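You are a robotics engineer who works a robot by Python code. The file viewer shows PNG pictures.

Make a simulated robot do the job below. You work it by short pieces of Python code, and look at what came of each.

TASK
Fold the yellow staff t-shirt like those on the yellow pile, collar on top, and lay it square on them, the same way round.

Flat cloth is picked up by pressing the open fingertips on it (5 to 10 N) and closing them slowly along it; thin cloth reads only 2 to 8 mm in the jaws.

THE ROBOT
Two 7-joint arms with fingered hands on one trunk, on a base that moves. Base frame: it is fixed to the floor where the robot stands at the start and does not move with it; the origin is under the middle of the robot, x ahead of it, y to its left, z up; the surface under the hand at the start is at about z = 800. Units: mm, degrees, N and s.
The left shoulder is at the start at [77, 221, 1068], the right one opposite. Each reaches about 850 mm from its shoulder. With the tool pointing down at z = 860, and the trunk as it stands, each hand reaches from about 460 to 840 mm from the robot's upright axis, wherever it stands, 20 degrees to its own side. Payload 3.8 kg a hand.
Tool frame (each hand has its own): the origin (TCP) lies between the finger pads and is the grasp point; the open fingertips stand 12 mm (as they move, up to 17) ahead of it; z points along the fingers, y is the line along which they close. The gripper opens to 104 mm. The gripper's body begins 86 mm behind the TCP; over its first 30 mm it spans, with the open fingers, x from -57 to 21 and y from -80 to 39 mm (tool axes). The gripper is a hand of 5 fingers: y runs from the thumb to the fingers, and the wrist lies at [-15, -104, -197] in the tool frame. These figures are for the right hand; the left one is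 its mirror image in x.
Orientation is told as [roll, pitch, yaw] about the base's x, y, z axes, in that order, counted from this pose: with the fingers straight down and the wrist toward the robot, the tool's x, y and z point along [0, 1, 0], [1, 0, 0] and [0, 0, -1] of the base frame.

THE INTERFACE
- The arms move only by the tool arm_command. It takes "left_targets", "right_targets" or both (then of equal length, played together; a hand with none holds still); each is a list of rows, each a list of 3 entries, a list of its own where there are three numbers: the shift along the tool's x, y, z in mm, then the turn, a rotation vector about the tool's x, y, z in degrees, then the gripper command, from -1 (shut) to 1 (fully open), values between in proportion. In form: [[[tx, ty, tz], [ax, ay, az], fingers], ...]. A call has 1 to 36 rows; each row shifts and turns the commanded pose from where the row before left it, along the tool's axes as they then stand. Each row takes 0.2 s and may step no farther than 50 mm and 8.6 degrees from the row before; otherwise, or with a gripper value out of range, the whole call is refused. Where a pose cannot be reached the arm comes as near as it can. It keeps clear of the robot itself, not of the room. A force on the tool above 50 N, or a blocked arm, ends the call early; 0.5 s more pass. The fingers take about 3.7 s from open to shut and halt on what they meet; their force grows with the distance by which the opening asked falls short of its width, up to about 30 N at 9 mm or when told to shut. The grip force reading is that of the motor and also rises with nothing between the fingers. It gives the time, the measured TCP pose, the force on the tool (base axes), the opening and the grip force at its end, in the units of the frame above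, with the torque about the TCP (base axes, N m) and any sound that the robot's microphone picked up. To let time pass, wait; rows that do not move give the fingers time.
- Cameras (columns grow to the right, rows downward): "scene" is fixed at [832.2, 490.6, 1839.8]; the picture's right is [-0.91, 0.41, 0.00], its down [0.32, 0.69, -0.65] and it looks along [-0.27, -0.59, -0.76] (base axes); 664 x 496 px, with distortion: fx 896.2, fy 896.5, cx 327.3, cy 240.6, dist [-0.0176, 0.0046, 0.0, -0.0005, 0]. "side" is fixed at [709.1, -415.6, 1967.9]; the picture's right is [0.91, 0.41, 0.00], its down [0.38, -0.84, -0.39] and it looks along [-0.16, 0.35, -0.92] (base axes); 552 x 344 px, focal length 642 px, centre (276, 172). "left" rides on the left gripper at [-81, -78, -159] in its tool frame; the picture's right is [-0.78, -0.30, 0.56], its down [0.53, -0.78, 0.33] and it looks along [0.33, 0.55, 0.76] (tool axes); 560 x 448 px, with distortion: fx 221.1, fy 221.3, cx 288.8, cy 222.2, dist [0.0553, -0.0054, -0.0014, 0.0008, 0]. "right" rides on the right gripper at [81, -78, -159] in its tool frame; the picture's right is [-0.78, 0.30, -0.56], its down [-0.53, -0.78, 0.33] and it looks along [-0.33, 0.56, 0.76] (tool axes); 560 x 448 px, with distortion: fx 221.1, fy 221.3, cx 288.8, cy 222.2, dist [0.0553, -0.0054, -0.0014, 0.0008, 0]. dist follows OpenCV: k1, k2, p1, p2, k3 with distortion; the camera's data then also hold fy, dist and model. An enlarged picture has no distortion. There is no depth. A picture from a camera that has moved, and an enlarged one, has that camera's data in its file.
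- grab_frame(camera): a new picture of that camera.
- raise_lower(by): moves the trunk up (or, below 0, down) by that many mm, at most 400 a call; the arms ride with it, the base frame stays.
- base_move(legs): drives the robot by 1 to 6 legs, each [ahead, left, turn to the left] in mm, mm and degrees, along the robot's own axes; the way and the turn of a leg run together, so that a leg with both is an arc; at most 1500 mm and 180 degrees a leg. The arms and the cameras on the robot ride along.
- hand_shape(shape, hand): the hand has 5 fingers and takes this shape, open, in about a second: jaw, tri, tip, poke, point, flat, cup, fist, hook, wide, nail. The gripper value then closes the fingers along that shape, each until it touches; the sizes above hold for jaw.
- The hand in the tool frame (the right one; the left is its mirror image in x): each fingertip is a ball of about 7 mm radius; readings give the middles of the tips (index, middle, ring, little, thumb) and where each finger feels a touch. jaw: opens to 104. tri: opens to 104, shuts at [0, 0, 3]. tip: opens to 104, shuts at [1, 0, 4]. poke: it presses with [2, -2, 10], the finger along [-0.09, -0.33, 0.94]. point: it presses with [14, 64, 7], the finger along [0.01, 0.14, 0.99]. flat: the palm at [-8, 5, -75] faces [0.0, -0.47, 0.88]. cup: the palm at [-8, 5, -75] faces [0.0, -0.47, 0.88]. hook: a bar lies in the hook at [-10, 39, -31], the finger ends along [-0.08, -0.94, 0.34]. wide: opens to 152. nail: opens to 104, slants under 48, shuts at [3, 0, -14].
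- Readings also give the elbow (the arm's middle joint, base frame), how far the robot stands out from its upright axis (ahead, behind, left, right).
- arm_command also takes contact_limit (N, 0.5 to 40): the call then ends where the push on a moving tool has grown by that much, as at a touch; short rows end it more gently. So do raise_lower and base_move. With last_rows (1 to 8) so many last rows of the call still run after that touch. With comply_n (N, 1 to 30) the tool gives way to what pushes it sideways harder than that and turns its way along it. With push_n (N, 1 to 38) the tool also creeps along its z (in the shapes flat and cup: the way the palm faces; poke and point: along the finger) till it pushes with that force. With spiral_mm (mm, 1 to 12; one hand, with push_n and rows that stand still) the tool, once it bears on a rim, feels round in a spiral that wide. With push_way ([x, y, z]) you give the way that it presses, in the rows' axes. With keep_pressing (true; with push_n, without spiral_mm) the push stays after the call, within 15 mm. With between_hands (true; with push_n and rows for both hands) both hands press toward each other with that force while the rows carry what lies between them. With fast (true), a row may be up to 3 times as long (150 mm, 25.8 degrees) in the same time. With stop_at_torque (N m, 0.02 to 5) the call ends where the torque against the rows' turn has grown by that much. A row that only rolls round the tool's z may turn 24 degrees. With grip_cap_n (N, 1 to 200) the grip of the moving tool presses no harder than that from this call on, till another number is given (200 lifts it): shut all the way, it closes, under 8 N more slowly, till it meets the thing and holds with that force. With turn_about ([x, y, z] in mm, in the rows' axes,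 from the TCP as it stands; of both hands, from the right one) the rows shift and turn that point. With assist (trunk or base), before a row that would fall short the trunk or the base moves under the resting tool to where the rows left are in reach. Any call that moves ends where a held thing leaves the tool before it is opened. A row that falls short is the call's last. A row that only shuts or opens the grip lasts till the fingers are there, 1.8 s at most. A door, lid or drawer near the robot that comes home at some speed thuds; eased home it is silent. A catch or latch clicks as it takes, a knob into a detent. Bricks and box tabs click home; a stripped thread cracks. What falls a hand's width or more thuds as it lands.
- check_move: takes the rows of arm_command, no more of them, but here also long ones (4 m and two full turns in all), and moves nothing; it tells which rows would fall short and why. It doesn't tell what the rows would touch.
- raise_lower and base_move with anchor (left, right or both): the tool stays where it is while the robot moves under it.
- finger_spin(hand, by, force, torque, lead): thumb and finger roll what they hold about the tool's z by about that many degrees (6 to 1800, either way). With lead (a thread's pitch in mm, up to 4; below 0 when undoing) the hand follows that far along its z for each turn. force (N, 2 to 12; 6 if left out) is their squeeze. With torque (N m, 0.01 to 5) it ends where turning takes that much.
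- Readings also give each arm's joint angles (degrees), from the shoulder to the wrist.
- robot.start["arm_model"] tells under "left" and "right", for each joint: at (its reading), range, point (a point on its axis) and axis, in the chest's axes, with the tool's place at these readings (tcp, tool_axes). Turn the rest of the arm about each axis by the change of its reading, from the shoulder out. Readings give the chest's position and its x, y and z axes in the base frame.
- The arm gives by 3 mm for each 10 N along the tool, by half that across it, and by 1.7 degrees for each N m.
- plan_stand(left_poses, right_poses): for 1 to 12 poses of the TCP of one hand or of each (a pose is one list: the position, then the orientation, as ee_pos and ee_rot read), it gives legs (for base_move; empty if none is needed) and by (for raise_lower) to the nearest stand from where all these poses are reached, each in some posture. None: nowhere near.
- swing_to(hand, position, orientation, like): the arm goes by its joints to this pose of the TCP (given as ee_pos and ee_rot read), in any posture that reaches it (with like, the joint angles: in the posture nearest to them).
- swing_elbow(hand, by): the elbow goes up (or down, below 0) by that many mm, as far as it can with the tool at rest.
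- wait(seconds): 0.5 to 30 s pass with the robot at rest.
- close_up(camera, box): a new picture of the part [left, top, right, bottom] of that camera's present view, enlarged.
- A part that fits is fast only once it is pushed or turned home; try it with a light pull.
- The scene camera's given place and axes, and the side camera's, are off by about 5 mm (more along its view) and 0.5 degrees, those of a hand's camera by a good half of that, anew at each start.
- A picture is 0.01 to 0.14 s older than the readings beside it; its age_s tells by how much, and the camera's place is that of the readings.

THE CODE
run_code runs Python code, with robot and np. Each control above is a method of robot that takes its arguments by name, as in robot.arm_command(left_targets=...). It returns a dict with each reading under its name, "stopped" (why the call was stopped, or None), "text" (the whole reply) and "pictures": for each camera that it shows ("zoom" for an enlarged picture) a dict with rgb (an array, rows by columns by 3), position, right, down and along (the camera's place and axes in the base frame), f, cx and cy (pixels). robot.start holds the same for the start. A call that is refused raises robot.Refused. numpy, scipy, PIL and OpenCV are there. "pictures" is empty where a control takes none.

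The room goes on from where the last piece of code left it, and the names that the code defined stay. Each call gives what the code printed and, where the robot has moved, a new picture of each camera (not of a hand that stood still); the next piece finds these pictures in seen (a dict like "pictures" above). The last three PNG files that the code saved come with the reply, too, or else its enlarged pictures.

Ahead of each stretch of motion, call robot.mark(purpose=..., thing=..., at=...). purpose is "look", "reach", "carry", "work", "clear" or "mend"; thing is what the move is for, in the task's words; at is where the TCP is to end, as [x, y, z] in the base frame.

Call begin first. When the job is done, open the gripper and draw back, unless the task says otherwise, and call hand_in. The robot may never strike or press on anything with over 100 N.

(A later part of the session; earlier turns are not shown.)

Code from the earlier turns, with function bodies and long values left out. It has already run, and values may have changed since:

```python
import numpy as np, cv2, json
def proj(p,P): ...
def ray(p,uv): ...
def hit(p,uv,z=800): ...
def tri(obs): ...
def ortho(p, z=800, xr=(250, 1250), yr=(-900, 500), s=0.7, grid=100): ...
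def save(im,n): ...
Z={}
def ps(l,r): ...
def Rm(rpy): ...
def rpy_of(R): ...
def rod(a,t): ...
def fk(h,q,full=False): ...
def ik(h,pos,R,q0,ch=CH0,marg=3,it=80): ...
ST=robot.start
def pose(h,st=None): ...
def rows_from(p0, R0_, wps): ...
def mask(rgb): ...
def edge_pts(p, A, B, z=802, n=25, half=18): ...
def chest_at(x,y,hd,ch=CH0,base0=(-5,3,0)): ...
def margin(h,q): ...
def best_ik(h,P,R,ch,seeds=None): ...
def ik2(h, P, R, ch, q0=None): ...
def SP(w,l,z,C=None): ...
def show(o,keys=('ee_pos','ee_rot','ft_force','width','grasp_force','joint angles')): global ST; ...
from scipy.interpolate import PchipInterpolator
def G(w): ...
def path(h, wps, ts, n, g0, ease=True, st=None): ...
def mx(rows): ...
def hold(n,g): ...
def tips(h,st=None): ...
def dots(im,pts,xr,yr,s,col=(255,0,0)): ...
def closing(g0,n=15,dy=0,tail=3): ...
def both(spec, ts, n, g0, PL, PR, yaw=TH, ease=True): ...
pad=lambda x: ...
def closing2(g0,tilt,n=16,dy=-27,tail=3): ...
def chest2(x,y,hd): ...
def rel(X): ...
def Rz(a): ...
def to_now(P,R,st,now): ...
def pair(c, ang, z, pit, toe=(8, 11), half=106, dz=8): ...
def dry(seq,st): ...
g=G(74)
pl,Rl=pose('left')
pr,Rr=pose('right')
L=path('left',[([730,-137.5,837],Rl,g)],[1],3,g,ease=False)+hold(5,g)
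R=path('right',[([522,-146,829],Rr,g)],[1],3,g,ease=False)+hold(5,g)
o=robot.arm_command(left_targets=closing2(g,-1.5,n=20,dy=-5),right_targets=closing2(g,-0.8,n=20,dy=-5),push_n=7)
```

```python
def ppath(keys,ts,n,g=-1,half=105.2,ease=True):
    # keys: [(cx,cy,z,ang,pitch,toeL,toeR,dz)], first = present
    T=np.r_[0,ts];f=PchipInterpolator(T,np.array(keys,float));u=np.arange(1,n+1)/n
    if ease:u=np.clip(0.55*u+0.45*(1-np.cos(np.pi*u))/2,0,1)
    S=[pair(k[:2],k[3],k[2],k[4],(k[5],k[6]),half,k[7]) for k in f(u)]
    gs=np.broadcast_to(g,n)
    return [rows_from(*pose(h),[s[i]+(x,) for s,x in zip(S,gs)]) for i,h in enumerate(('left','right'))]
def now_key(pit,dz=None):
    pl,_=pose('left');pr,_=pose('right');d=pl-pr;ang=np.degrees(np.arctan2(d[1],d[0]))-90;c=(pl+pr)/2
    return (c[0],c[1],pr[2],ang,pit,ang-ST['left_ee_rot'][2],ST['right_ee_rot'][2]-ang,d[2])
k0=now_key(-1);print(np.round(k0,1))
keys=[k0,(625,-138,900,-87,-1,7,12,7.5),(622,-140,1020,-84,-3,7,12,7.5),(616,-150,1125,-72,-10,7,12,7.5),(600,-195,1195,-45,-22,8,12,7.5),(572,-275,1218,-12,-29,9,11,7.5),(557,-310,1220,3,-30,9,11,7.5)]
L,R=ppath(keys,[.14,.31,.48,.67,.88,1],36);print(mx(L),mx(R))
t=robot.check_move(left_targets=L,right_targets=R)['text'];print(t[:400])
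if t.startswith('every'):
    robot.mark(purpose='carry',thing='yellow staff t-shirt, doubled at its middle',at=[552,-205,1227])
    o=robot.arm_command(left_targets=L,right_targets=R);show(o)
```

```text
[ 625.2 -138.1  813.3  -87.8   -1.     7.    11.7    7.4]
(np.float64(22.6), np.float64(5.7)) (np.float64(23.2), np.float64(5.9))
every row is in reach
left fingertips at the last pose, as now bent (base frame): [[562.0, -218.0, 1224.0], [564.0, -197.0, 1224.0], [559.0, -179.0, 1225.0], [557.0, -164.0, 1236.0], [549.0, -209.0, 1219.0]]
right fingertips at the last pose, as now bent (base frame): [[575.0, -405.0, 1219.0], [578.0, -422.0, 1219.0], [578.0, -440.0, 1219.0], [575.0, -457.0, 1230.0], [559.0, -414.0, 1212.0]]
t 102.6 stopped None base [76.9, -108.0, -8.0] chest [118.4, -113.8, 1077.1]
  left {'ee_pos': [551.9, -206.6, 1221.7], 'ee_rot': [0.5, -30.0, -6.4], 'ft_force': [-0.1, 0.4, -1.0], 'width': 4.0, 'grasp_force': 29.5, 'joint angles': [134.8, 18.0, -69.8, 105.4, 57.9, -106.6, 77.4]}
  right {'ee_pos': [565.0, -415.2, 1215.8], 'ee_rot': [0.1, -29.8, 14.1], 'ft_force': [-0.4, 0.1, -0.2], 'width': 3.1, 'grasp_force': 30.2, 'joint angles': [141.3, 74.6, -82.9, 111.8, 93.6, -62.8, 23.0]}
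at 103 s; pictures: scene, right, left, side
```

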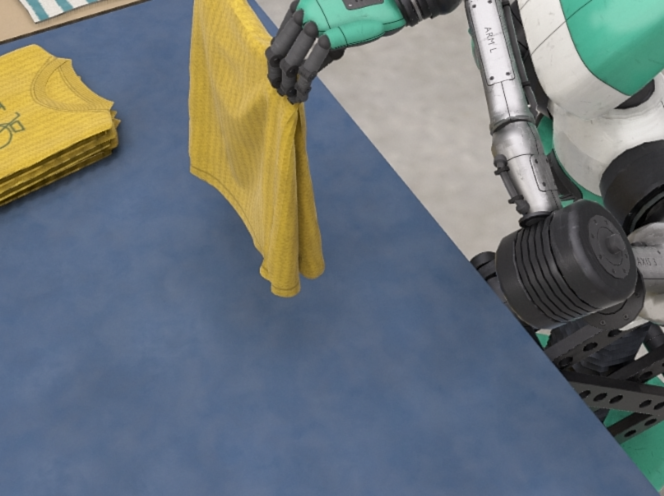

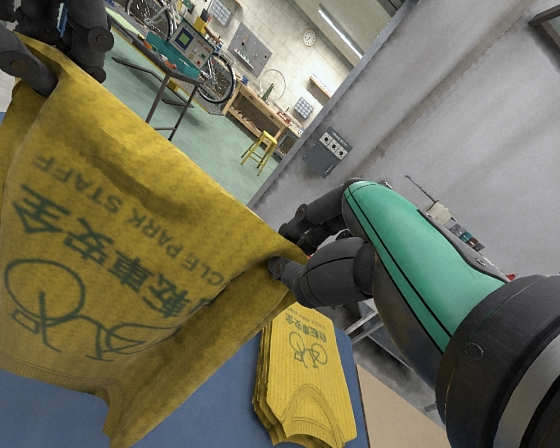

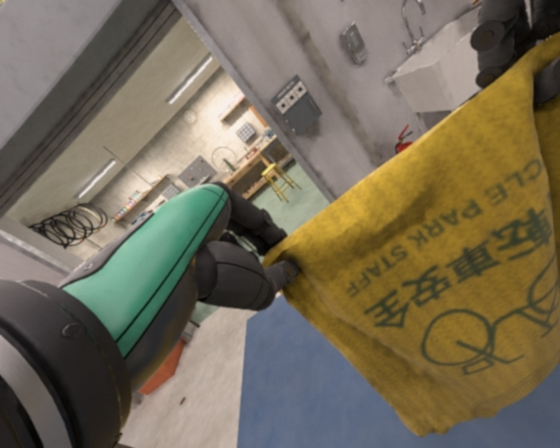

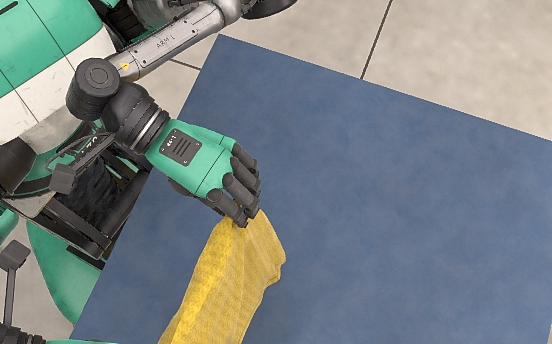

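```python
S10=dict(seen)
Z['h1']=robot.close_up(camera='scene',box=[140,0,400,310])['pictures']['zoom'];save(Z['h1']['rgb'],'z_a.png')
Z['h2']=robot.close_up(camera='right',box=[0,170,380,448])['pictures']['zoom'];save(Z['h2']['rgb'],'z_b.png')
Z['h3']=robot.close_up(camera='side',box=[120,180,340,344])['pictures']['zoom'];save(Z['h3']['rgb'],'z_c.png')
print('collar-half left bottom',tri([(S10['scene'],(312,278)),(S10['left'],(420,435))]))
print('hem left bottom',tri([(S10['scene'],(287,296)),(S10['side'],(262,210))]))
```

```text
collar-half left bottom (array([ 542.804798  , -169.46890369,  908.42006029]), [array([7.4, 1.5]), array([ -0.7, -10.2])])
hem left bottom (array([ 578.29227032, -113.18303811,  980.44861812]), [array([24.3, -9.7]), array([16.6, 10.1])])
at 103 s; pictures: z_a.png, z_b.png, z_c.png
```

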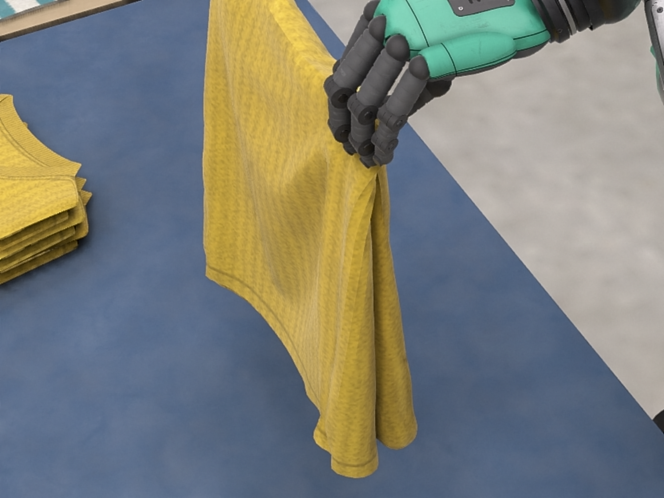

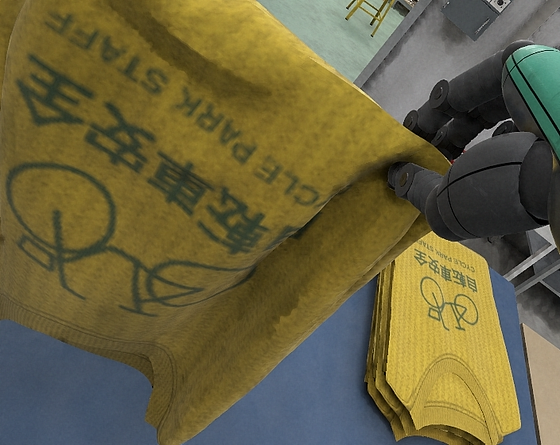

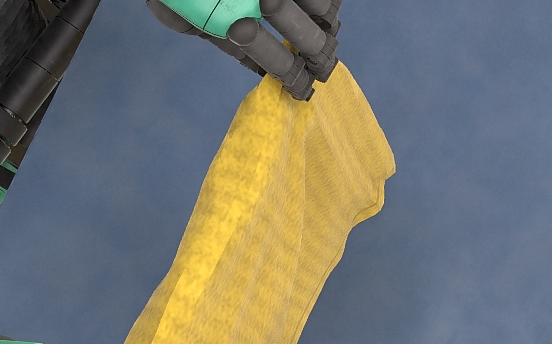

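```python
for z in (880,900,920):
    print(z,'R cam',[hit(S10['right'],uv,z).round().tolist() for uv in [(113,446),(104,428),(109,404),(50,383),(2,366)]],'L cam',[hit(S10['left'],uv,z).round().tolist() for uv in [(420,435),(470,420),(520,402)]])
    print('   scene hem',[hit(S10['scene'],uv,z).round().tolist() for uv in [(191,173),(230,205),(262,272),(287,296),(312,278)]])
Z['pv']=robot.close_up(camera='right',box=[230,290,390,448])['pictures']['zoom']
save(ortho(Z['pv'],z=850,xr=(620,1120),yr=(-960,-500),s=1.7,grid=50),'o_pf.png')
```

```text
880 R cam [[531.0, -418.0, 880.0], [539.0, -396.0, 880.0], [558.0, -382.0, 880.0], [548.0, -309.0, 880.0], [540.0, -257.0, 880.0]] L cam [[544.0, -157.0, 880.0], [540.0, -226.0, 880.0], [540.0, -288.0, 880.0]]
   scene hem [[627.0, -453.0, 880.0], [596.0, -368.0, 880.0], [600.0, -234.0, 880.0], [585.0, -182.0, 880.0], [542.0, -196.0, 880.0]]
900 R cam [[525.0, -416.0, 900.0], [533.0, -395.0, 900.0], [551.0, -381.0, 900.0], [541.0, -312.0, 900.0], [534.0, -262.0, 900.0]] L cam [[537.0, -162.0, 900.0], [534.0, -228.0, 900.0], [534.0, -287.0, 900.0]]
   scene hem [[631.0, -434.0, 900.0], [601.0, -350.0, 900.0], [605.0, -219.0, 900.0], [590.0, -168.0, 900.0], [548.0, -182.0, 900.0]]
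920 R cam [[519.0, -414.0, 920.0], [527.0, -394.0, 920.0], [544.0, -381.0, 920.0], [534.0, -315.0, 920.0], [528.0, -267.0, 920.0]] L cam [[530.0, -167.0, 920.0], [527.0, -230.0, 920.0], [527.0, -287.0, 920.0]]
   scene hem [[635.0, -414.0, 920.0], [606.0, -332.0, 920.0], [610.0, -204.0, 920.0], [595.0, -154.0, 920.0], [554.0, -168.0, 920.0]]
at 103 s; pictures: o_pf.png
```

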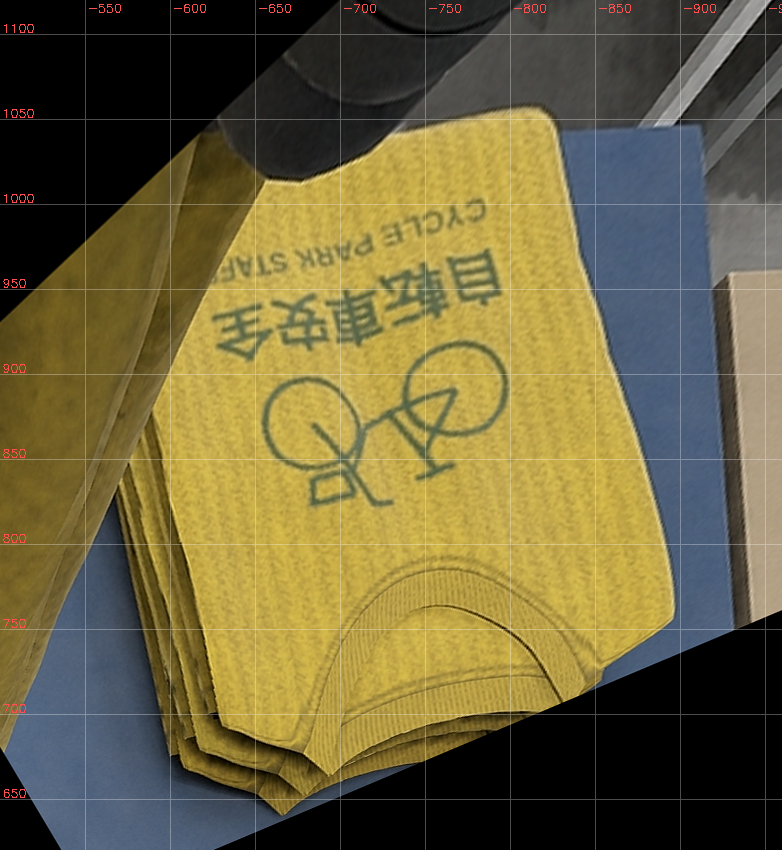

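```python
robot.mark(purpose='carry',thing='folded yellow t-shirt to the yellow pile',at=[665,-640,1222])
o=robot.base_move(legs=[[115,-544,13]]);show(o)
print(o['text'].split('clock')[0])
```

```text
t 106.7 stopped None base [178.5, -659.0, 4.6] chest [216.2, -652.3, 1077.2]
  left {'ee_pos': [659.4, -646.7, 1222.6], 'ee_rot': [0.4, -30.0, 6.4], 'ft_force': [-0.2, 0.3, -0.5], 'width': 4.0, 'grasp_force': 30.2, 'joint angles': [134.9, 17.9, -69.8, 105.3, 58.0, -106.7, 77.3]}
  right {'ee_pos': [718.1, -847.2, 1216.5], 'ee_rot': [0.0, -29.8, 26.9], 'ft_force': [0.0, -0.1, 0.2], 'width': 3.1, 'grasp_force': 30.6, 'joint angles': [141.3, 74.6, -82.9, 111.8, 93.6, -62.9, 23.1]}
at 107 s; pictures: scene, right, left, side
```

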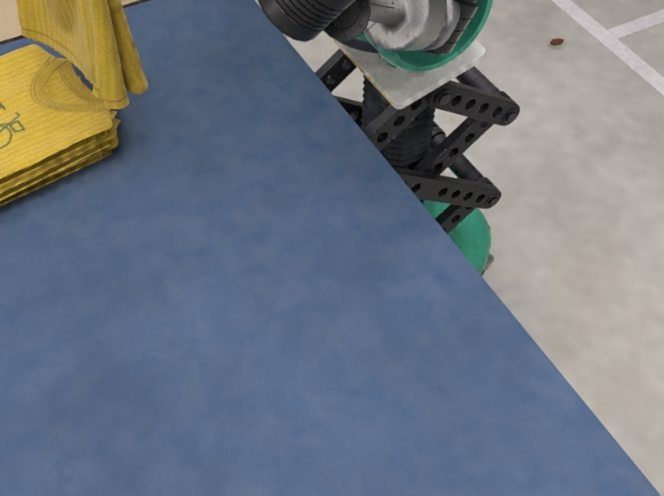

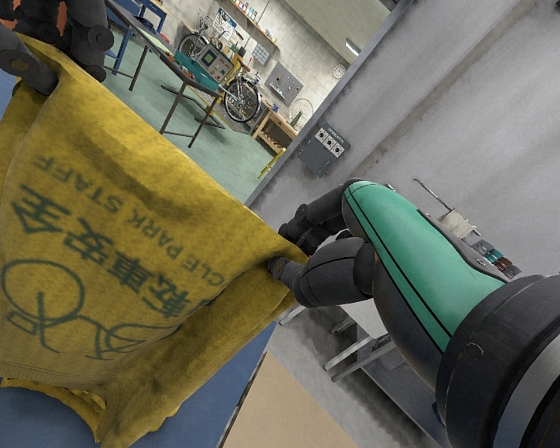

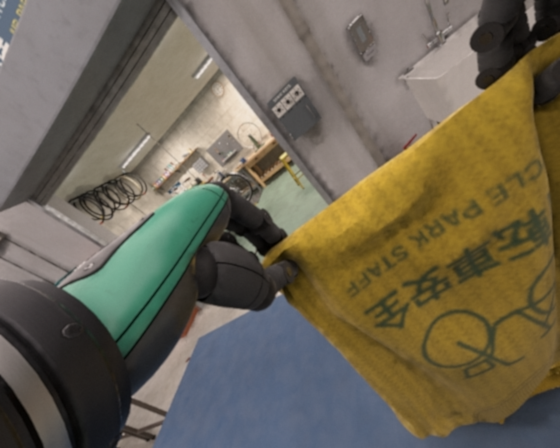

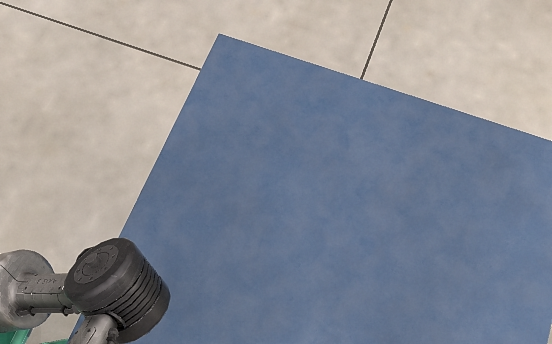

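```python
S11=dict(seen)
save(np.hstack([ortho(S11['right'],850,(600,1000),(-1000,-650),1.3,50),ortho(S10['right'],850,(600,1000),(-1000,-650),1.3,50)]),'o_a.png')
PA=13.5;N0=np.array([730.5,-768.]);u_=np.array([np.cos(np.radians(PA)),np.sin(np.radians(PA))]);v_=np.array([-u_[1],u_[0]])
def K(s,t,z,pit,toe=(9,11),dz=6.5):
    c=N0+s*u_+t*v_;return (c[0],c[1],z,PA,pit,toe[0],toe[1],dz)
k0=now_key(-30);print(np.round(k0,1),np.linalg.norm((pose('left')[0]-pose('right')[0])[:2]))
keys=[k0,K(-72,2,1178,-30),K(-52,-2,1142,-30),K(20,-2,1088,-31),K(120,-2,1002,-33),K(210,-2,926,-35),K(255,-2,895,-36),K(274,-2,888,-36)]
ts=[.17,.26,.43,.65,.84,.94,1]
L,R=ppath(keys,ts,34,half=106.5);print(mx(L),mx(R))
print(robot.check_move(left_targets=L,right_targets=R)['text'][:500])
now=ST['robot x, y, heading']
for s,pit in [(292,-36),(305,-36),(315,-40),(325,-42)]:
    sq=[pair(k[:2],k[3],k[2],k[4],(k[5],k[6]),106.5,k[7]) for k in keys[1:]+[K(s,-2,886,pit)]]
    print(s,pit,dry(sq,now)[:300])
```

```text
[ 688.8 -747.  1216.5   16.3  -30.     9.9   10.6    6.1] 208.9161075647352
(np.float64(22.4), np.float64(0.6)) (np.float64(22.4), np.float64(0.4))
every row is in reach
left fingertips at the last pose, as now bent (base frame): [[985.0, -607.0, 899.0], [983.0, -593.0, 897.0], [974.0, -575.0, 897.0], [968.0, -561.0, 908.0], [971.0, -605.0, 892.0]]
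right fingertips at the last pose, as now bent (base frame): [[1030.0, -796.0, 890.0], [1036.0, -816.0, 889.0], [1038.0, -834.0, 889.0], [1038.0, -851.0, 900.0], [1017.0, -806.0, 884.0]]
292 -36 every row is in reach

305 -36 every row is in reach

315 -40 every row is in reach

325 -42 every row is in reach
at 109 s; pictures: scene, side, o_a.png
```

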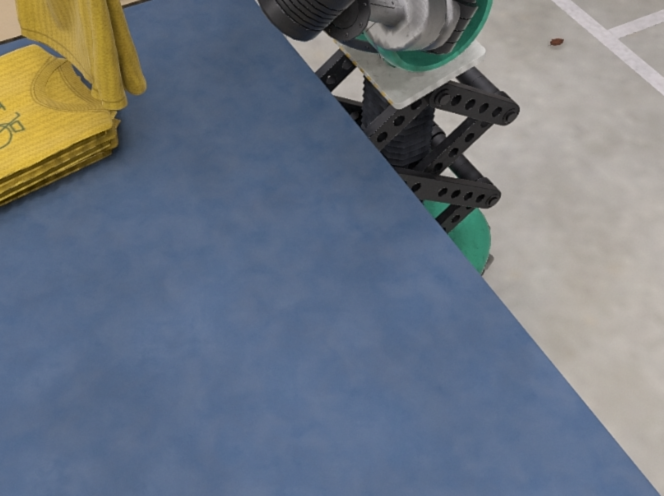

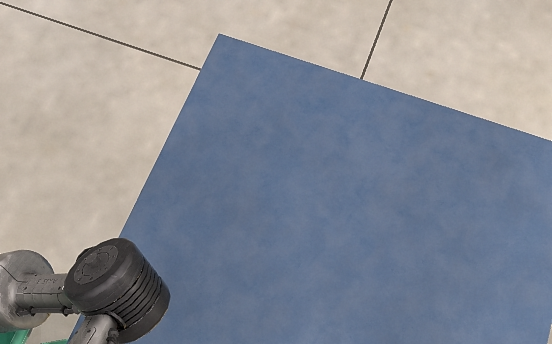

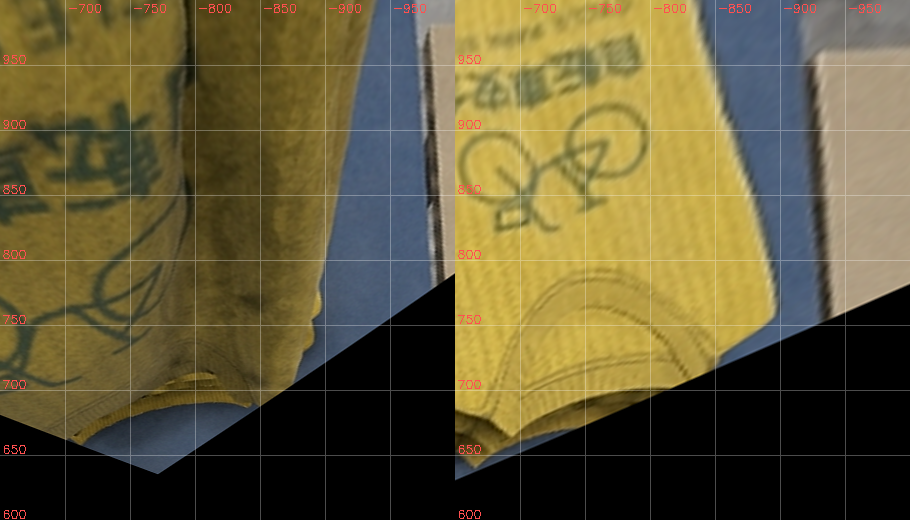

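```python
robot.mark(purpose='carry',thing='folded yellow t-shirt onto the yellow pile',at=[972,-602,894])
o=robot.arm_command(left_targets=L,right_targets=R);show(o)
Z['l1']=robot.close_up(camera='scene',box=[0,10,200,220])['pictures']['zoom']
```

```text
t 116.6 stopped None base [178.6, -659.3, 4.5] chest [216.4, -653.8, 1076.8]
  left {'ee_pos': [972.9, -603.8, 894.7], 'ee_rot': [0.2, -36.2, 4.3], 'ft_force': [-1.0, 0.2, 0.0], 'width': 3.2, 'grasp_force': 30.1, 'joint angles': [103.3, 8.2, -103.9, 59.8, 18.6, -49.2, 91.6]}
  right {'ee_pos': [1022.3, -809.6, 887.0], 'ee_rot': [-0.1, -35.8, 24.7], 'ft_force': [-0.7, -0.3, 1.4], 'width': 2.9, 'grasp_force': 30.1, 'joint angles': [114.7, 30.0, -133.4, 53.5, 71.9, 8.5, 48.0]}
at 117 s; pictures: scene, right, left, side, 146_zoom.png
```

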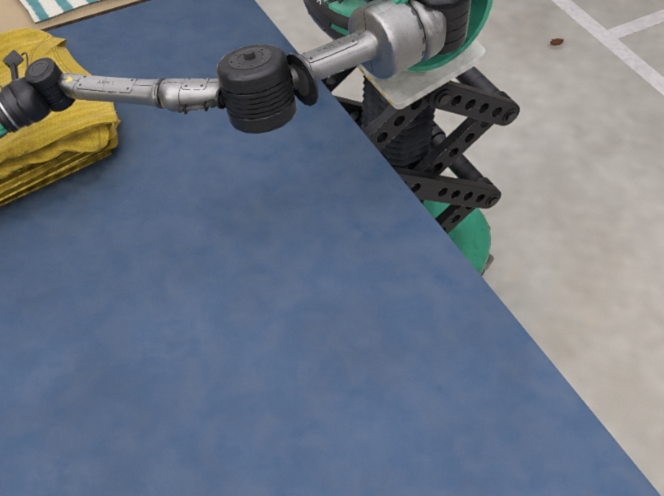

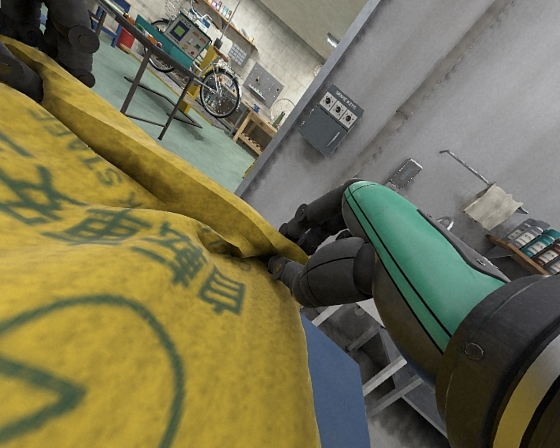

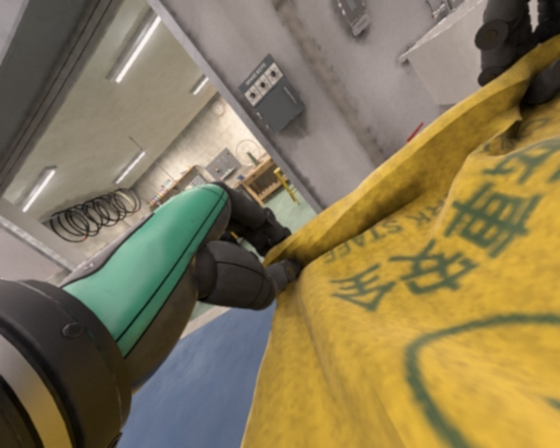

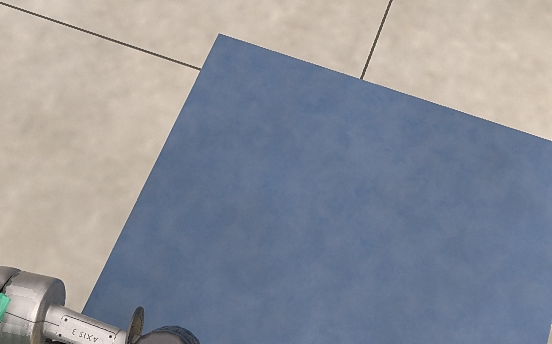

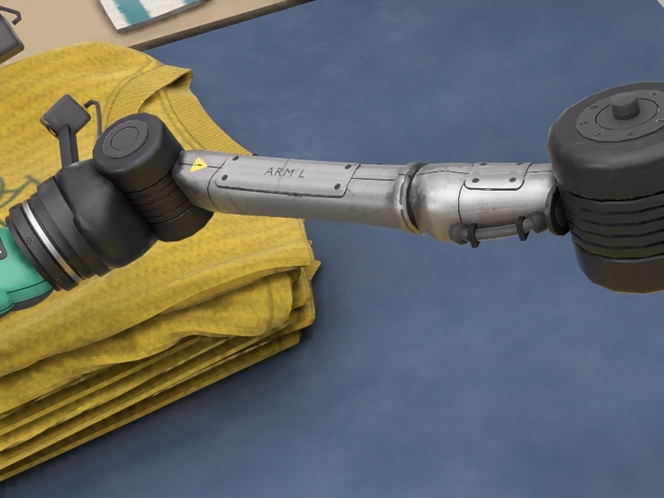

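```python
S12=dict(seen)
def st_(X): d=X[:2]-N0;return (round(d@u_),round(d@v_))
print('pile (z850):',[st_(hit(Z['l1'],uv,850)) for uv in [(300,280),(118,82),(203,117),(305,218),(0,415)]])
for z in (860,870,880,890):
    print(z,[st_(hit(Z['l1'],uv,z)) for uv in [(312,262),(95,42),(191,70),(285,327),(0,385)]])
Z['l2']=robot.close_up(camera='scene',box=[0,80,140,215])['pictures']['zoom'];save(Z['l2']['rgb'],'z_a.png')
Z['l3']=robot.close_up(camera='scene',box=[0,10,120,100])['pictures']['zoom'];save(Z['l3']['rgb'],'z_b.png')
for z in (865,875):
    print(z,'L cam edge',[st_(hit(S12['left'],uv,z)) for uv in [(275,315),(258,380),(243,445)]],'R cam edge',[st_(hit(S12['right'],uv,z)) for uv in [(300,318),(310,380),(320,445)]])
print(st_(pose('left')[0]),st_(pose('right')[0]))
```

```text
pile (z850): [(6, 137), (6, -139), (-25, -63), (-29, 83), (221, 131)]
860 [(-6, 137), (2, -181), (-40, -105), (40, 182), (212, 116)]
870 [(-2, 148), (6, -167), (-35, -92), (43, 193), (213, 128)]
880 [(2, 159), (10, -153), (-31, -79), (47, 203), (215, 139)]
890 [(6, 170), (14, -139), (-27, -65), (51, 213), (217, 150)]
865 L cam edge [(270, 148), (219, 162), (187, 169)] R cam edge [(254, -143), (208, -152), (179, -158)]
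875 L cam edge [(255, 139), (209, 152), (179, 158)] R cam edge [(240, -135), (198, -144), (172, -149)]
(274, 103) (274, -109)
at 121 s; pictures: z_a.png, z_b.png
```

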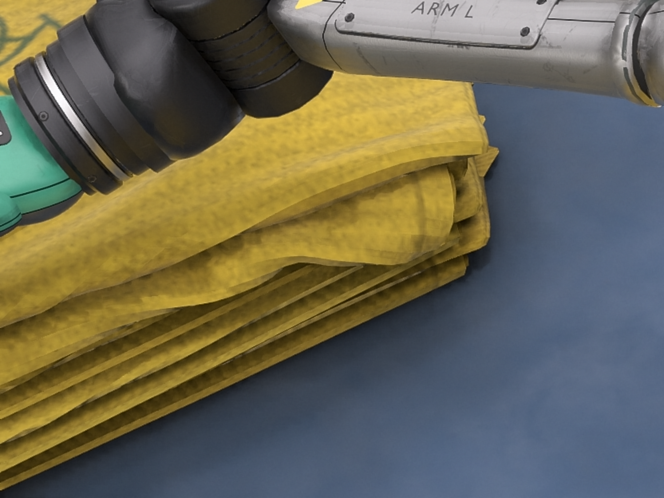

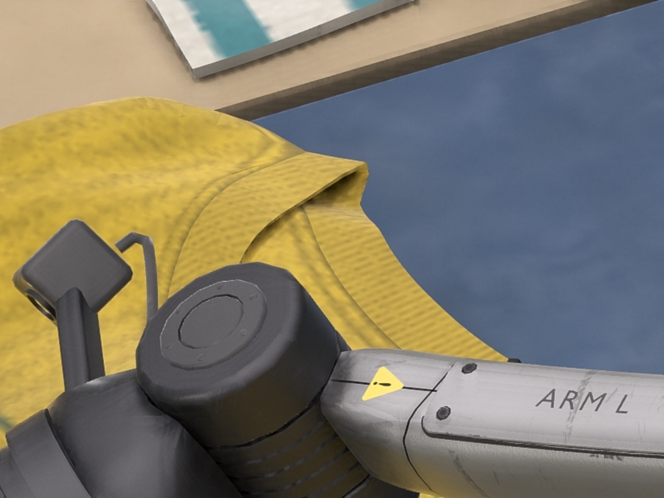

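```python
k0=now_key(-36)
robot.mark(purpose='carry',thing='folded yellow t-shirt onto the yellow pile',at=[984,-602,892])
L,R=ppath([k0,K(286,-3,886,-36)],[1],3,half=106.2)
o=robot.arm_command(left_targets=L,right_targets=R);show(o,('ee_pos','ft_force','width'))
k0=now_key(-36);g=G(50)
keys=[k0,K(288,-3,888,-36),K(303,-3,900,-38),K(316,-3,922,-40),K(314,-3,955,-40),K(270,-3,1010,-36)]
L,R=ppath(keys,[.11,.5,.67,.8,1],18,g=g,half=106.2,ease=False);print(mx(L),mx(R))
t=robot.check_move(left_targets=L,right_targets=R)['text'];print(t[:200])
if t.startswith('every'):
    robot.mark(purpose='clear',thing='folded yellow t-shirt on the yellow pile',at=[968,-605,1016])
    o=robot.arm_command(left_targets=L,right_targets=R);show(o)
    Z['l4']=robot.close_up(camera='scene',box=[0,10,200,220])['pictures']['zoom']
```

```text
t 121.8 stopped None base [178.6, -659.3, 4.5] chest [216.1, -653.8, 1077.0]
  left {'ee_pos': [984.6, -600.9, 892.8], 'ft_force': [-0.8, -0.1, -0.1], 'width': 3.2}
  right {'ee_pos': [1034.1, -807.3, 886.6], 'ft_force': [-0.7, -0.2, 1.2], 'width': 2.9}
(np.float64(23.9), np.float64(1.7)) (np.float64(23.9), np.float64(1.7))
every row is in reach
left fingertips at the last pose, as now bent (base frame): [[982.0, -612.0, 1019.0], [978.0, -593.0, 1018.0], [970.0, -576.0, 1019.0], [963.0, -562.0, 1029.0], [968.0, -608.0, 1
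t 126.2 stopped None base [178.5, -659.3, 4.5] chest [216.3, -653.9, 1077.7]
  left {'ee_pos': [969.2, -604.5, 1015.6], 'ee_rot': [0.2, -35.9, 4.6], 'ft_force': [-0.2, 0.6, -0.8], 'width': 51.1, 'grasp_force': 0.1, 'joint angles': [114.3, 9.7, -99.4, 62.2, 33.1, -52.9, 78.7]}
  right {'ee_pos': [1018.6, -811.4, 1009.6], 'ee_rot': [0.0, -36.0, 24.1], 'ft_force': [0.0, -0.2, 1.0], 'width': 50.2, 'grasp_force': 0.0, 'joint angles': [132.8, 27.5, -145.8, 57.9, 36.3, 8.5, 96.4]}
at 126 s; pictures: scene, right, left, side, 153_zoom.png
```

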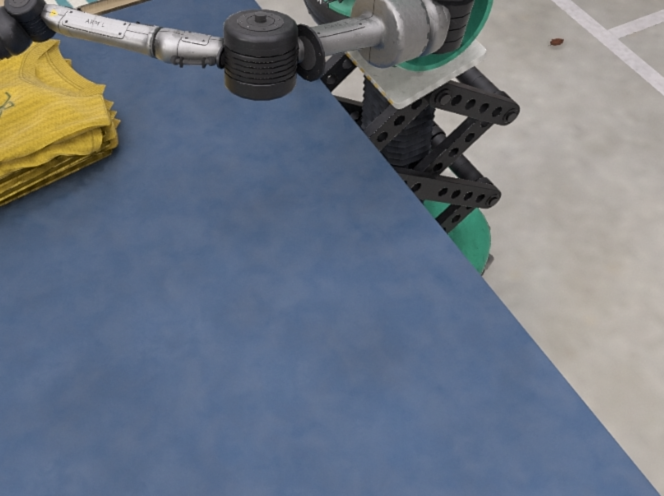

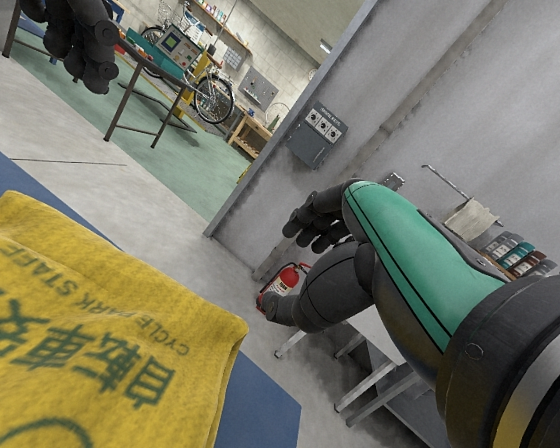

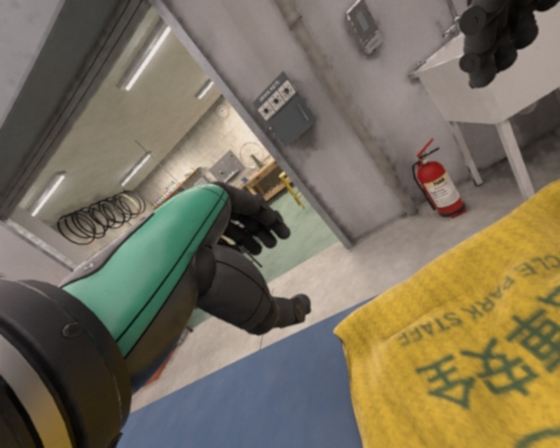

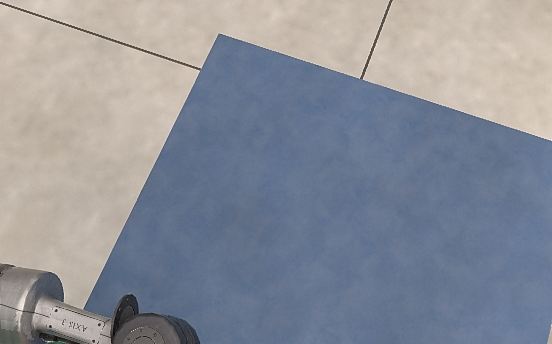

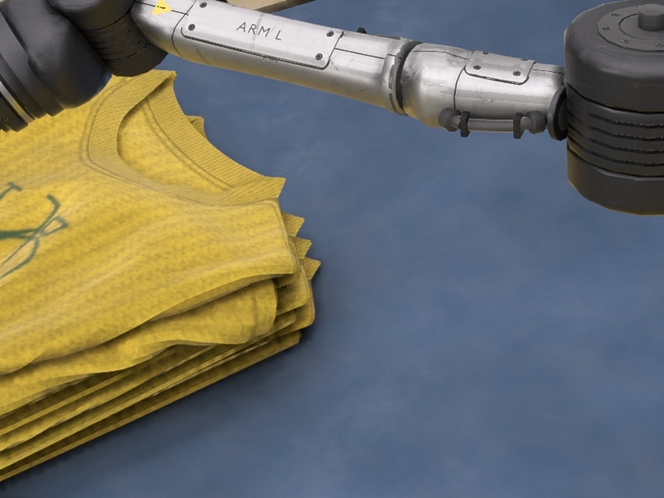

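```python
S13=dict(seen)
for nm,a,b in [('far-left',(334,330),(7,190))]:
    X,e=tri([(S13['left'],a),(S13['right'],b)]);print(nm,st_(X),X[2].round(),e)
for z in (865,875,885): print(z,'far-left',st_(hit(S13['left'],(334,330),z)),'far-right',st_(hit(S13['right'],(248,328),z)))
def P3(s,t,z): c=N0+s*u_+t*v_;return np.array([c[0],c[1],z])
L=path('left',[(P3(-50,215,1075),[0,-8,8],1)],[1],14,G(50));R=path('right',[(P3(-50,-190,1075),[0,-8,14],1)],[1],14,G(50))
t=robot.check_move(left_targets=L,right_targets=R)['text'];print(mx(L),mx(R),t[:200])
if t.startswith('every'):
    robot.mark(purpose='clear',thing='folded yellow t-shirt on the yellow pile',at=P3(-50,215,1075).round().tolist())
    o=robot.arm_command(left_targets=L,right_targets=R);show(o)
    Z['l5']=robot.close_up(camera='scene',box=[0,10,200,220])['pictures']['zoom']
```

```text
far-left (322, 142) 874.0 [array([1.9, 3.2]), array([ 4.5, -2.8])]
865 far-left (336, 147) far-right (338, -153)
875 far-left (326, 143) far-right (328, -149)
885 far-left (316, 138) far-right (317, -144)
(np.float64(30.8), np.float64(2.5)) (np.float64(30.1), np.float64(2.7)) right hand would fall short: row 5, 6, 7, 8, 9, 10, 11, 12, 14 (row 5: joint 3, 7 at its end (1 is at the shoulder); short by 29.0 mm and 3.0 degrees; another posture of the arm reaches the last pose;
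at 126 s; pictures: scene, side
```

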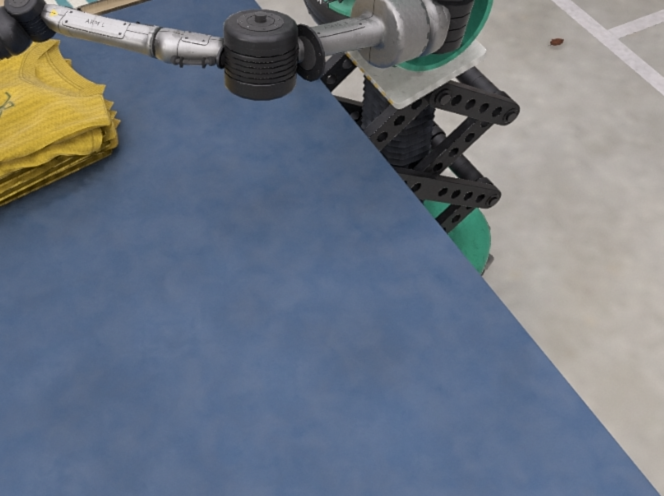

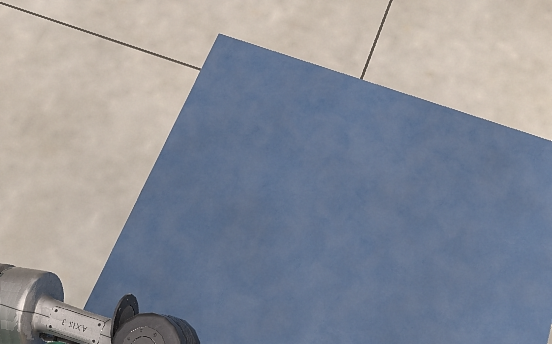

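```python
cands={}
for nm,w,ts in [('a',[(P3(-50,-190,1090),[0,-36,20],1)],[1]),
                ('b',[(P3(150,-150,1050),[0,-15,20],1),(P3(-50,-190,1075),[0,-8,14],1)],[.5,1]),
                ('c',[(P3(-50,-190,1100),[0,-15,35],1)],[1]),
                ('d',[(P3(200,-130,1060),[0,-10,25],1),(P3(-50,-190,1075),[0,-8,20],1)],[.4,1]),
                ('e',[(P3(-50,-190,1075),[0,-8,45],1)],[1]),
                ('f',[(P3(-50,-190,1120),[0,-45,20],1)],[1])]:
    R=path('right',w,ts,16,G(50));cands[nm]=R
    print(nm,mx(R),robot.check_move(right_targets=R)['text'].split('right fingertips')[0][:170].strip())
```

```text
a (np.float64(26.6), np.float64(0.3)) right hand would fall short: row 6, 7, 8, 9, 10, 12, 14 (row 6: joint 3, 7 at its end (1 is at the shoulder); short by 26.0 mm and 1.0 degrees; another posture of the arm
b (np.float64(28.9), np.float64(3.3)) right hand would fall short: row 8, 9, 10, 11, 12, 13, 14, 15, 16 (row 8: joint 3, 7 at its end (1 is at the shoulder); short by 25.0 mm and 3.0 degrees; another posture
c (np.float64(26.8), np.float64(1.8)) every row is in reach
d (np.float64(32.2), np.float64(4.8)) right hand would fall short: row 11, 12, 13, 14, 15, 16 (row 11: joint 3, 7 at its end (1 is at the shoulder); short by 22.0 mm and 1.0 degrees; another posture of the ar
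e (np.float64(26.3), np.float64(2.7)) every row is in reach
f (np.float64(27.2), np.float64(0.8)) every row is in reach
at 126 s; pictures: scene, side
```

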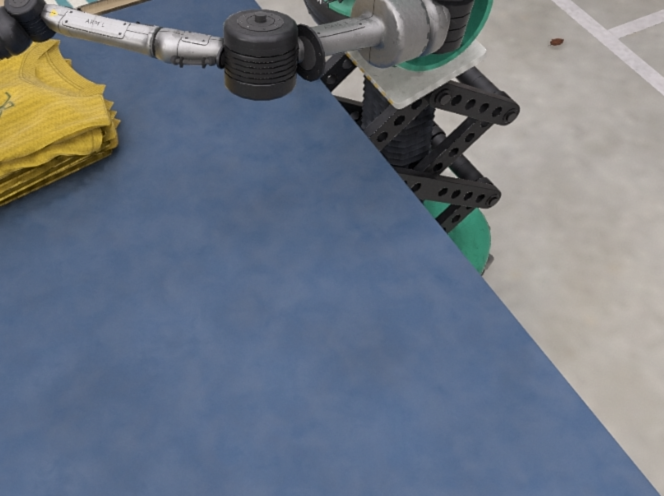

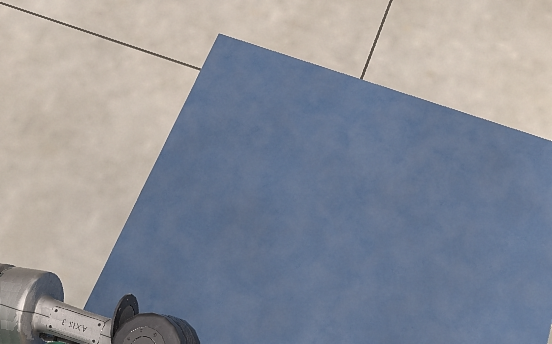

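```python
L=path('left',[(P3(-50,215,1085),[0,-8,8],1)],[1],16,G(50));R=cands['c']
t=robot.check_move(left_targets=L,right_targets=R)['text'];print(t[:100])
if t.startswith('every'):
    robot.mark(purpose='clear',thing='folded yellow t-shirt on the yellow pile',at=P3(-50,215,1085).round().tolist())
    o=robot.arm_command(left_targets=L,right_targets=R);show(o)
    Z['l5']=robot.close_up(camera='scene',box=[0,10,200,220])['pictures']['zoom'];save(Z['l5']['rgb'],'z_a.png')
    a=robot.grab_frame(camera='left')['pictures']['left'];b=robot.grab_frame(camera='right')['pictures']['right']
    ims=[]
    for p in (a,b):
        xr=(620,1140);yr=(-980,-480);s=1.3;im=ortho(p,872,xr,yr,s,0)
        pts=np.array([[(yr[1]-P3(*c,0)[1])*s,(xr[1]-P3(*c,0)[0])*s] for c in [(0,139),(315,139),(315,-139),(0,-139)]],np.int32)
        cv2.polylines(im,[pts],True,(255,0,0),1);ims.append(im)
    save(np.hstack(ims),'o_a.png')
```

```text
every row is in reach
left fingertips at the last pose, as now bent (base frame): [[665.0, -572.0, 1
t 129.9 stopped None base [178.6, -659.3, 4.5] chest [216.2, -653.9, 1077.7]
  left {'ee_pos': [632.0, -569.7, 1084.7], 'ee_rot': [-0.1, -8.0, 7.8], 'ft_force': [0.0, 0.3, 0.0], 'width': 97.0, 'grasp_force': 0.1, 'joint angles': [133.3, 38.1, -81.7, 121.0, 78.8, -97.2, 83.9]}
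  right {'ee_pos': [726.8, -964.8, 1100.3], 'ee_rot': [0.1, -15.1, 35.0], 'ft_force': [-0.2, -0.2, 0.7], 'width': 101.3, 'grasp_force': 0.0, 'joint angles': [161.3, 84.6, -118.0, 102.3, -68.5, 66.4, 169.4]}
at 131 s; pictures: scene, right, left, side, z_a.png, o_a.png
```

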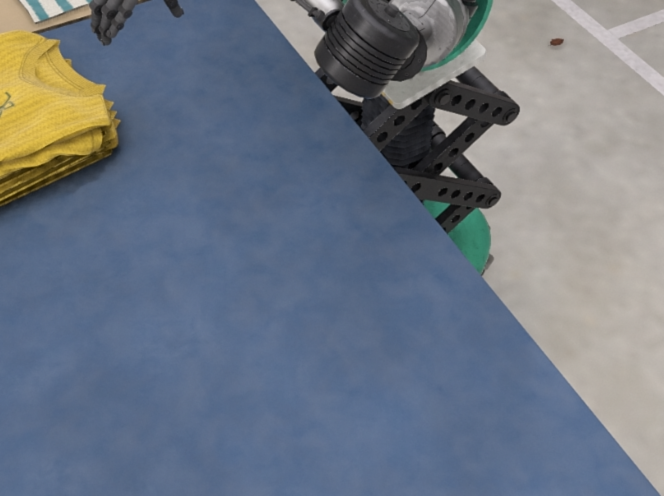

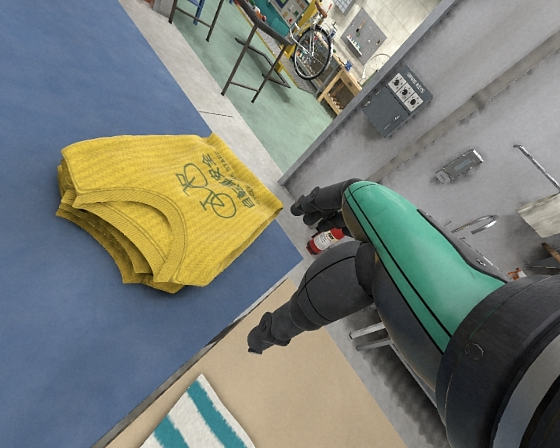

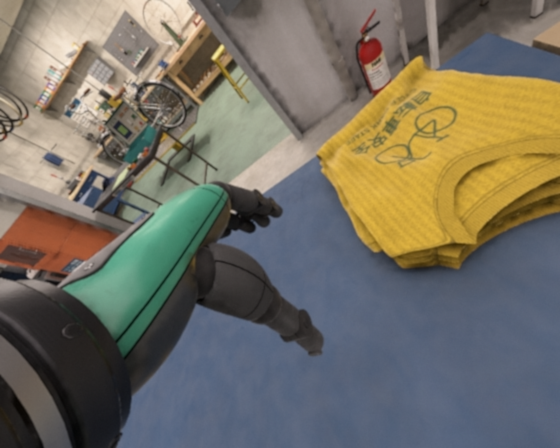

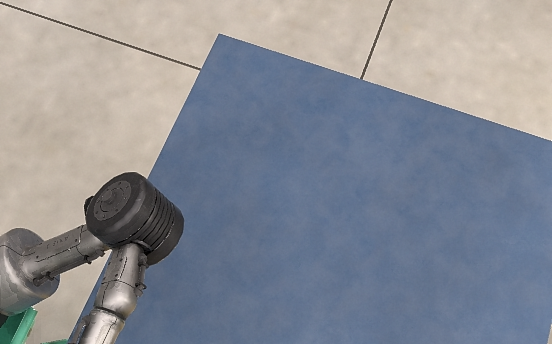

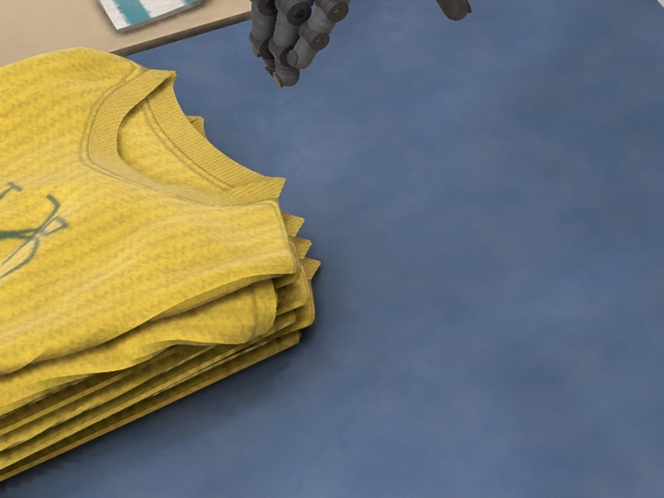

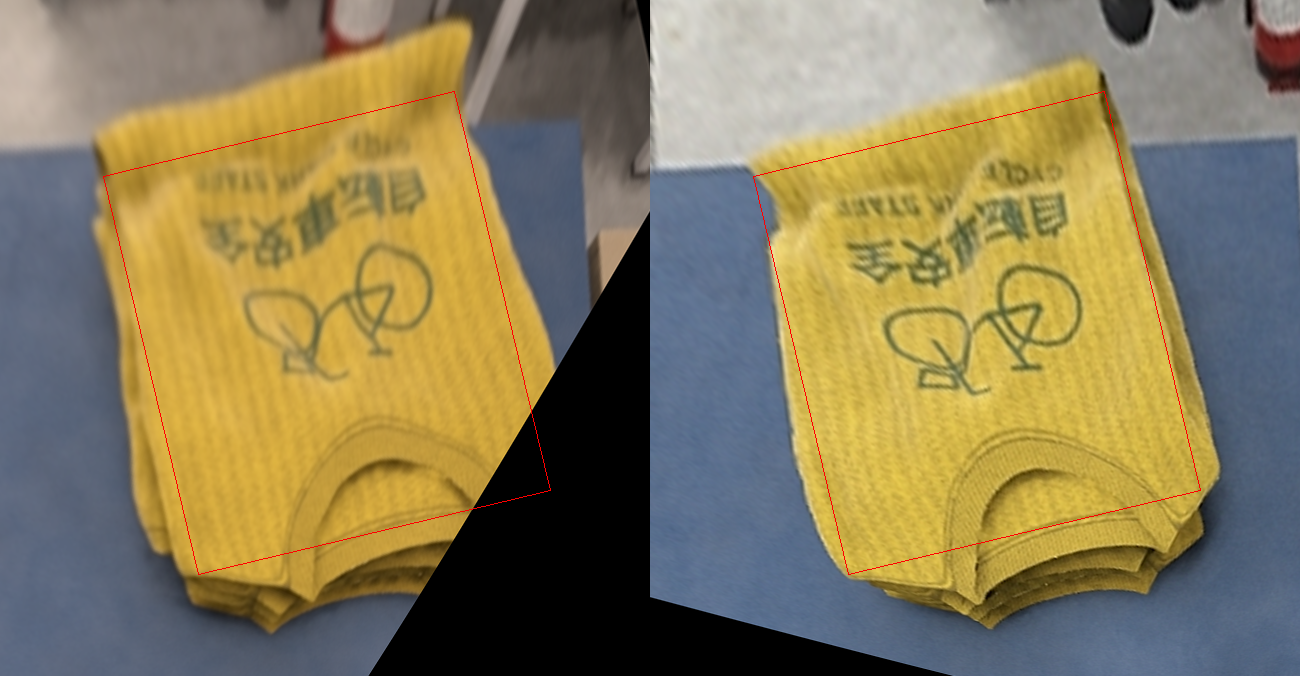

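```python
Z['fl']=robot.close_up(camera='left',box=[300,40,560,280])['pictures']['zoom'];Z['fr']=robot.close_up(camera='right',box=[45,110,295,310])['pictures']['zoom']
save(Z['fl']['rgb'],'z_a.png');save(Z['fr']['rgb'],'z_b.png')
# plane-sweep stereo between the two hand cameras over the pile
def samp(p,P):
    uv=np.nan_to_num(proj(p,P),nan=-10).astype(np.float32);g_=cv2.cvtColor(np.ascontiguousarray(p['rgb']),cv2.COLOR_RGB2GRAY).astype(np.float32)
    return cv2.remap(g_,uv[...,0],uv[...,1],cv2.INTER_LINEAR)
for s in (20,80,140,190,240,280):
    row=[]
    for t in (90,45,0,-45,-90):
        ss,tt=np.meshgrid(np.arange(-24,25,2.)+s,np.arange(-24,25,2.)+t);XY=N0+ss[...,None]*u_+tt[...,None]*v_;best=(-1,0)
        for z in range(855,925,2):
            for ds in (-9,-6,-3,0,3,6,9,12):
                A=samp(Z['fl'],np.dstack([XY+ds*u_,np.full(ss.shape,z)]));B=samp(Z['fr'],np.dstack([XY,np.full(ss.shape,z)]))
                A=cv2.GaussianBlur(A,(0,0),1);B=cv2.GaussianBlur(B,(0,0),1);A=A-A.mean();B=B-B.mean();c=(A*B).sum()/(np.sqrt((A*A).sum()*(B*B).sum())+1e-6)
                if c>best[0]:best=(c,z)
        row.append(f'{best[1]}({best[0]:.2f})')
    print(s,row)
```

```text
20 ['861(0.77)', '861(0.72)', '867(0.94)', '869(0.88)', '863(0.57)']
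80 ['883(0.75)', '871(0.86)', '883(0.95)', '875(0.96)', '855(0.34)']
140 ['865(0.70)', '885(0.75)', '877(0.74)', '877(0.93)', '875(0.93)']
190 ['885(0.68)', '881(0.76)', '871(0.74)', '883(0.83)', '877(0.86)']
240 ['881(0.78)', '877(0.66)', '871(0.71)', '883(0.58)', '881(0.76)']
280 ['897(0.82)', '899(0.89)', '901(0.89)', '885(0.63)', '897(0.80)']
at 133 s; pictures: z_a.png, z_b.png
```

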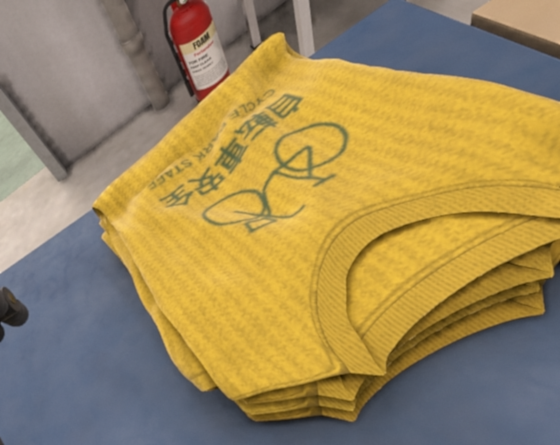

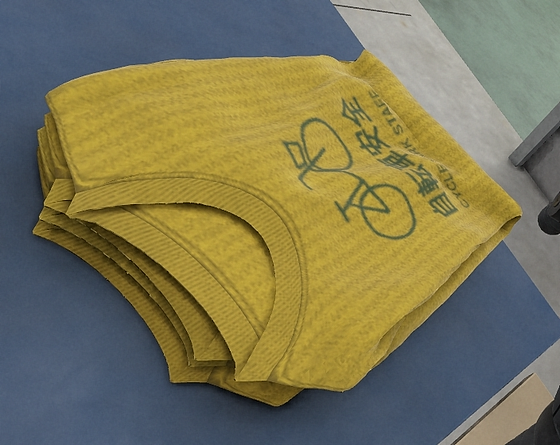

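```python
for nm,a,b in [('far-right',(281,35),(521,213)),('far-left',(94,208),(366,51)),('near-left shoulder',(232,398),(48,95)),('collar tip L',(384,376),(69,215)),('wheel hub R',(303,148),(385,213)),('text C',(268,96),(440,223))]:
    X,e=tri([(Z['fl'],a),(Z['fr'],b)]);print(nm,st_(X),X[2].round(),e)
for nm,obs in [('far-right',[(S13['right'],(248,326)),(Z['fr'],(521,213))]),('far-left',[(S13['right'],(7,190)),(Z['fr'],(366,51))]),('far-left L',[(S13['left'],(334,330)),(Z['fl'],(94,208))]),
               ('collar tip L',[(Z['l5'],(285,178)),(Z['fr'],(69,215)),(Z['fl'],(384,376))]),('collar tip R',[(Z['l5'],(176,71)),(Z['fr'],(240,370))]),('shoulder L',[(Z['l5'],(298,270)),(Z['fr'],(48,95)),(Z['fl'],(232,398))]),('hem L',[(Z['l5'],(268,335)),(Z['fl'],(205,391))])]:
    X,e=tri(obs);print(nm,st_(X),X[2].round(),e)
```

```text
far-right (317, -139) 891.0 [array([2.3, 3.5]), array([ 2.9, -2.4])]
far-left (329, 138) 873.0 [array([1.8, 2.3]), array([ 2.4, -2. ])]
near-left shoulder (8, 151) 859.0 [array([1.6, 2.3]), array([ 3.5, -1.1])]
collar tip L (-38, 55) 856.0 [array([0.7, 0.7]), array([ 1.1, -0.4])]
wheel hub R (172, -51) 871.0 [array([4.5, 5.6]), array([ 5.6, -4.5])]
text C (256, -85) 862.0 [array([14. , 14.8]), array([ 13.7, -14.4])]
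far-right (312, -140) 891.0 [array([-1.3,  0.9]), array([ 1.4, -0.3])]
far-left (300, 124) 889.0 [array([0.3, 1.1]), array([-0.1, -0.8])]
far-left L (315, 138) 887.0 [array([-0.5, -0.4]), array([0.5, 0.2])]
collar tip L (-37, 53) 860.0 [array([6.9, 2.1]), array([ 4.8, -1.9]), array([ 2.5, -3.6])]
collar tip R (-29, -99) 867.0 [array([4.1, 0.5]), array([ 4.9, -1.2])]
shoulder L (7, 148) 865.0 [array([4. , 2.4]), array([ 3.9, -3.7]), array([ 4.1, -0.6])]
hem L (43, 165) 840.0 [array([5.5, 1.3]), array([-0.1, -3.8])]
at 133 s; pictures: none, as the robot has not moved
```

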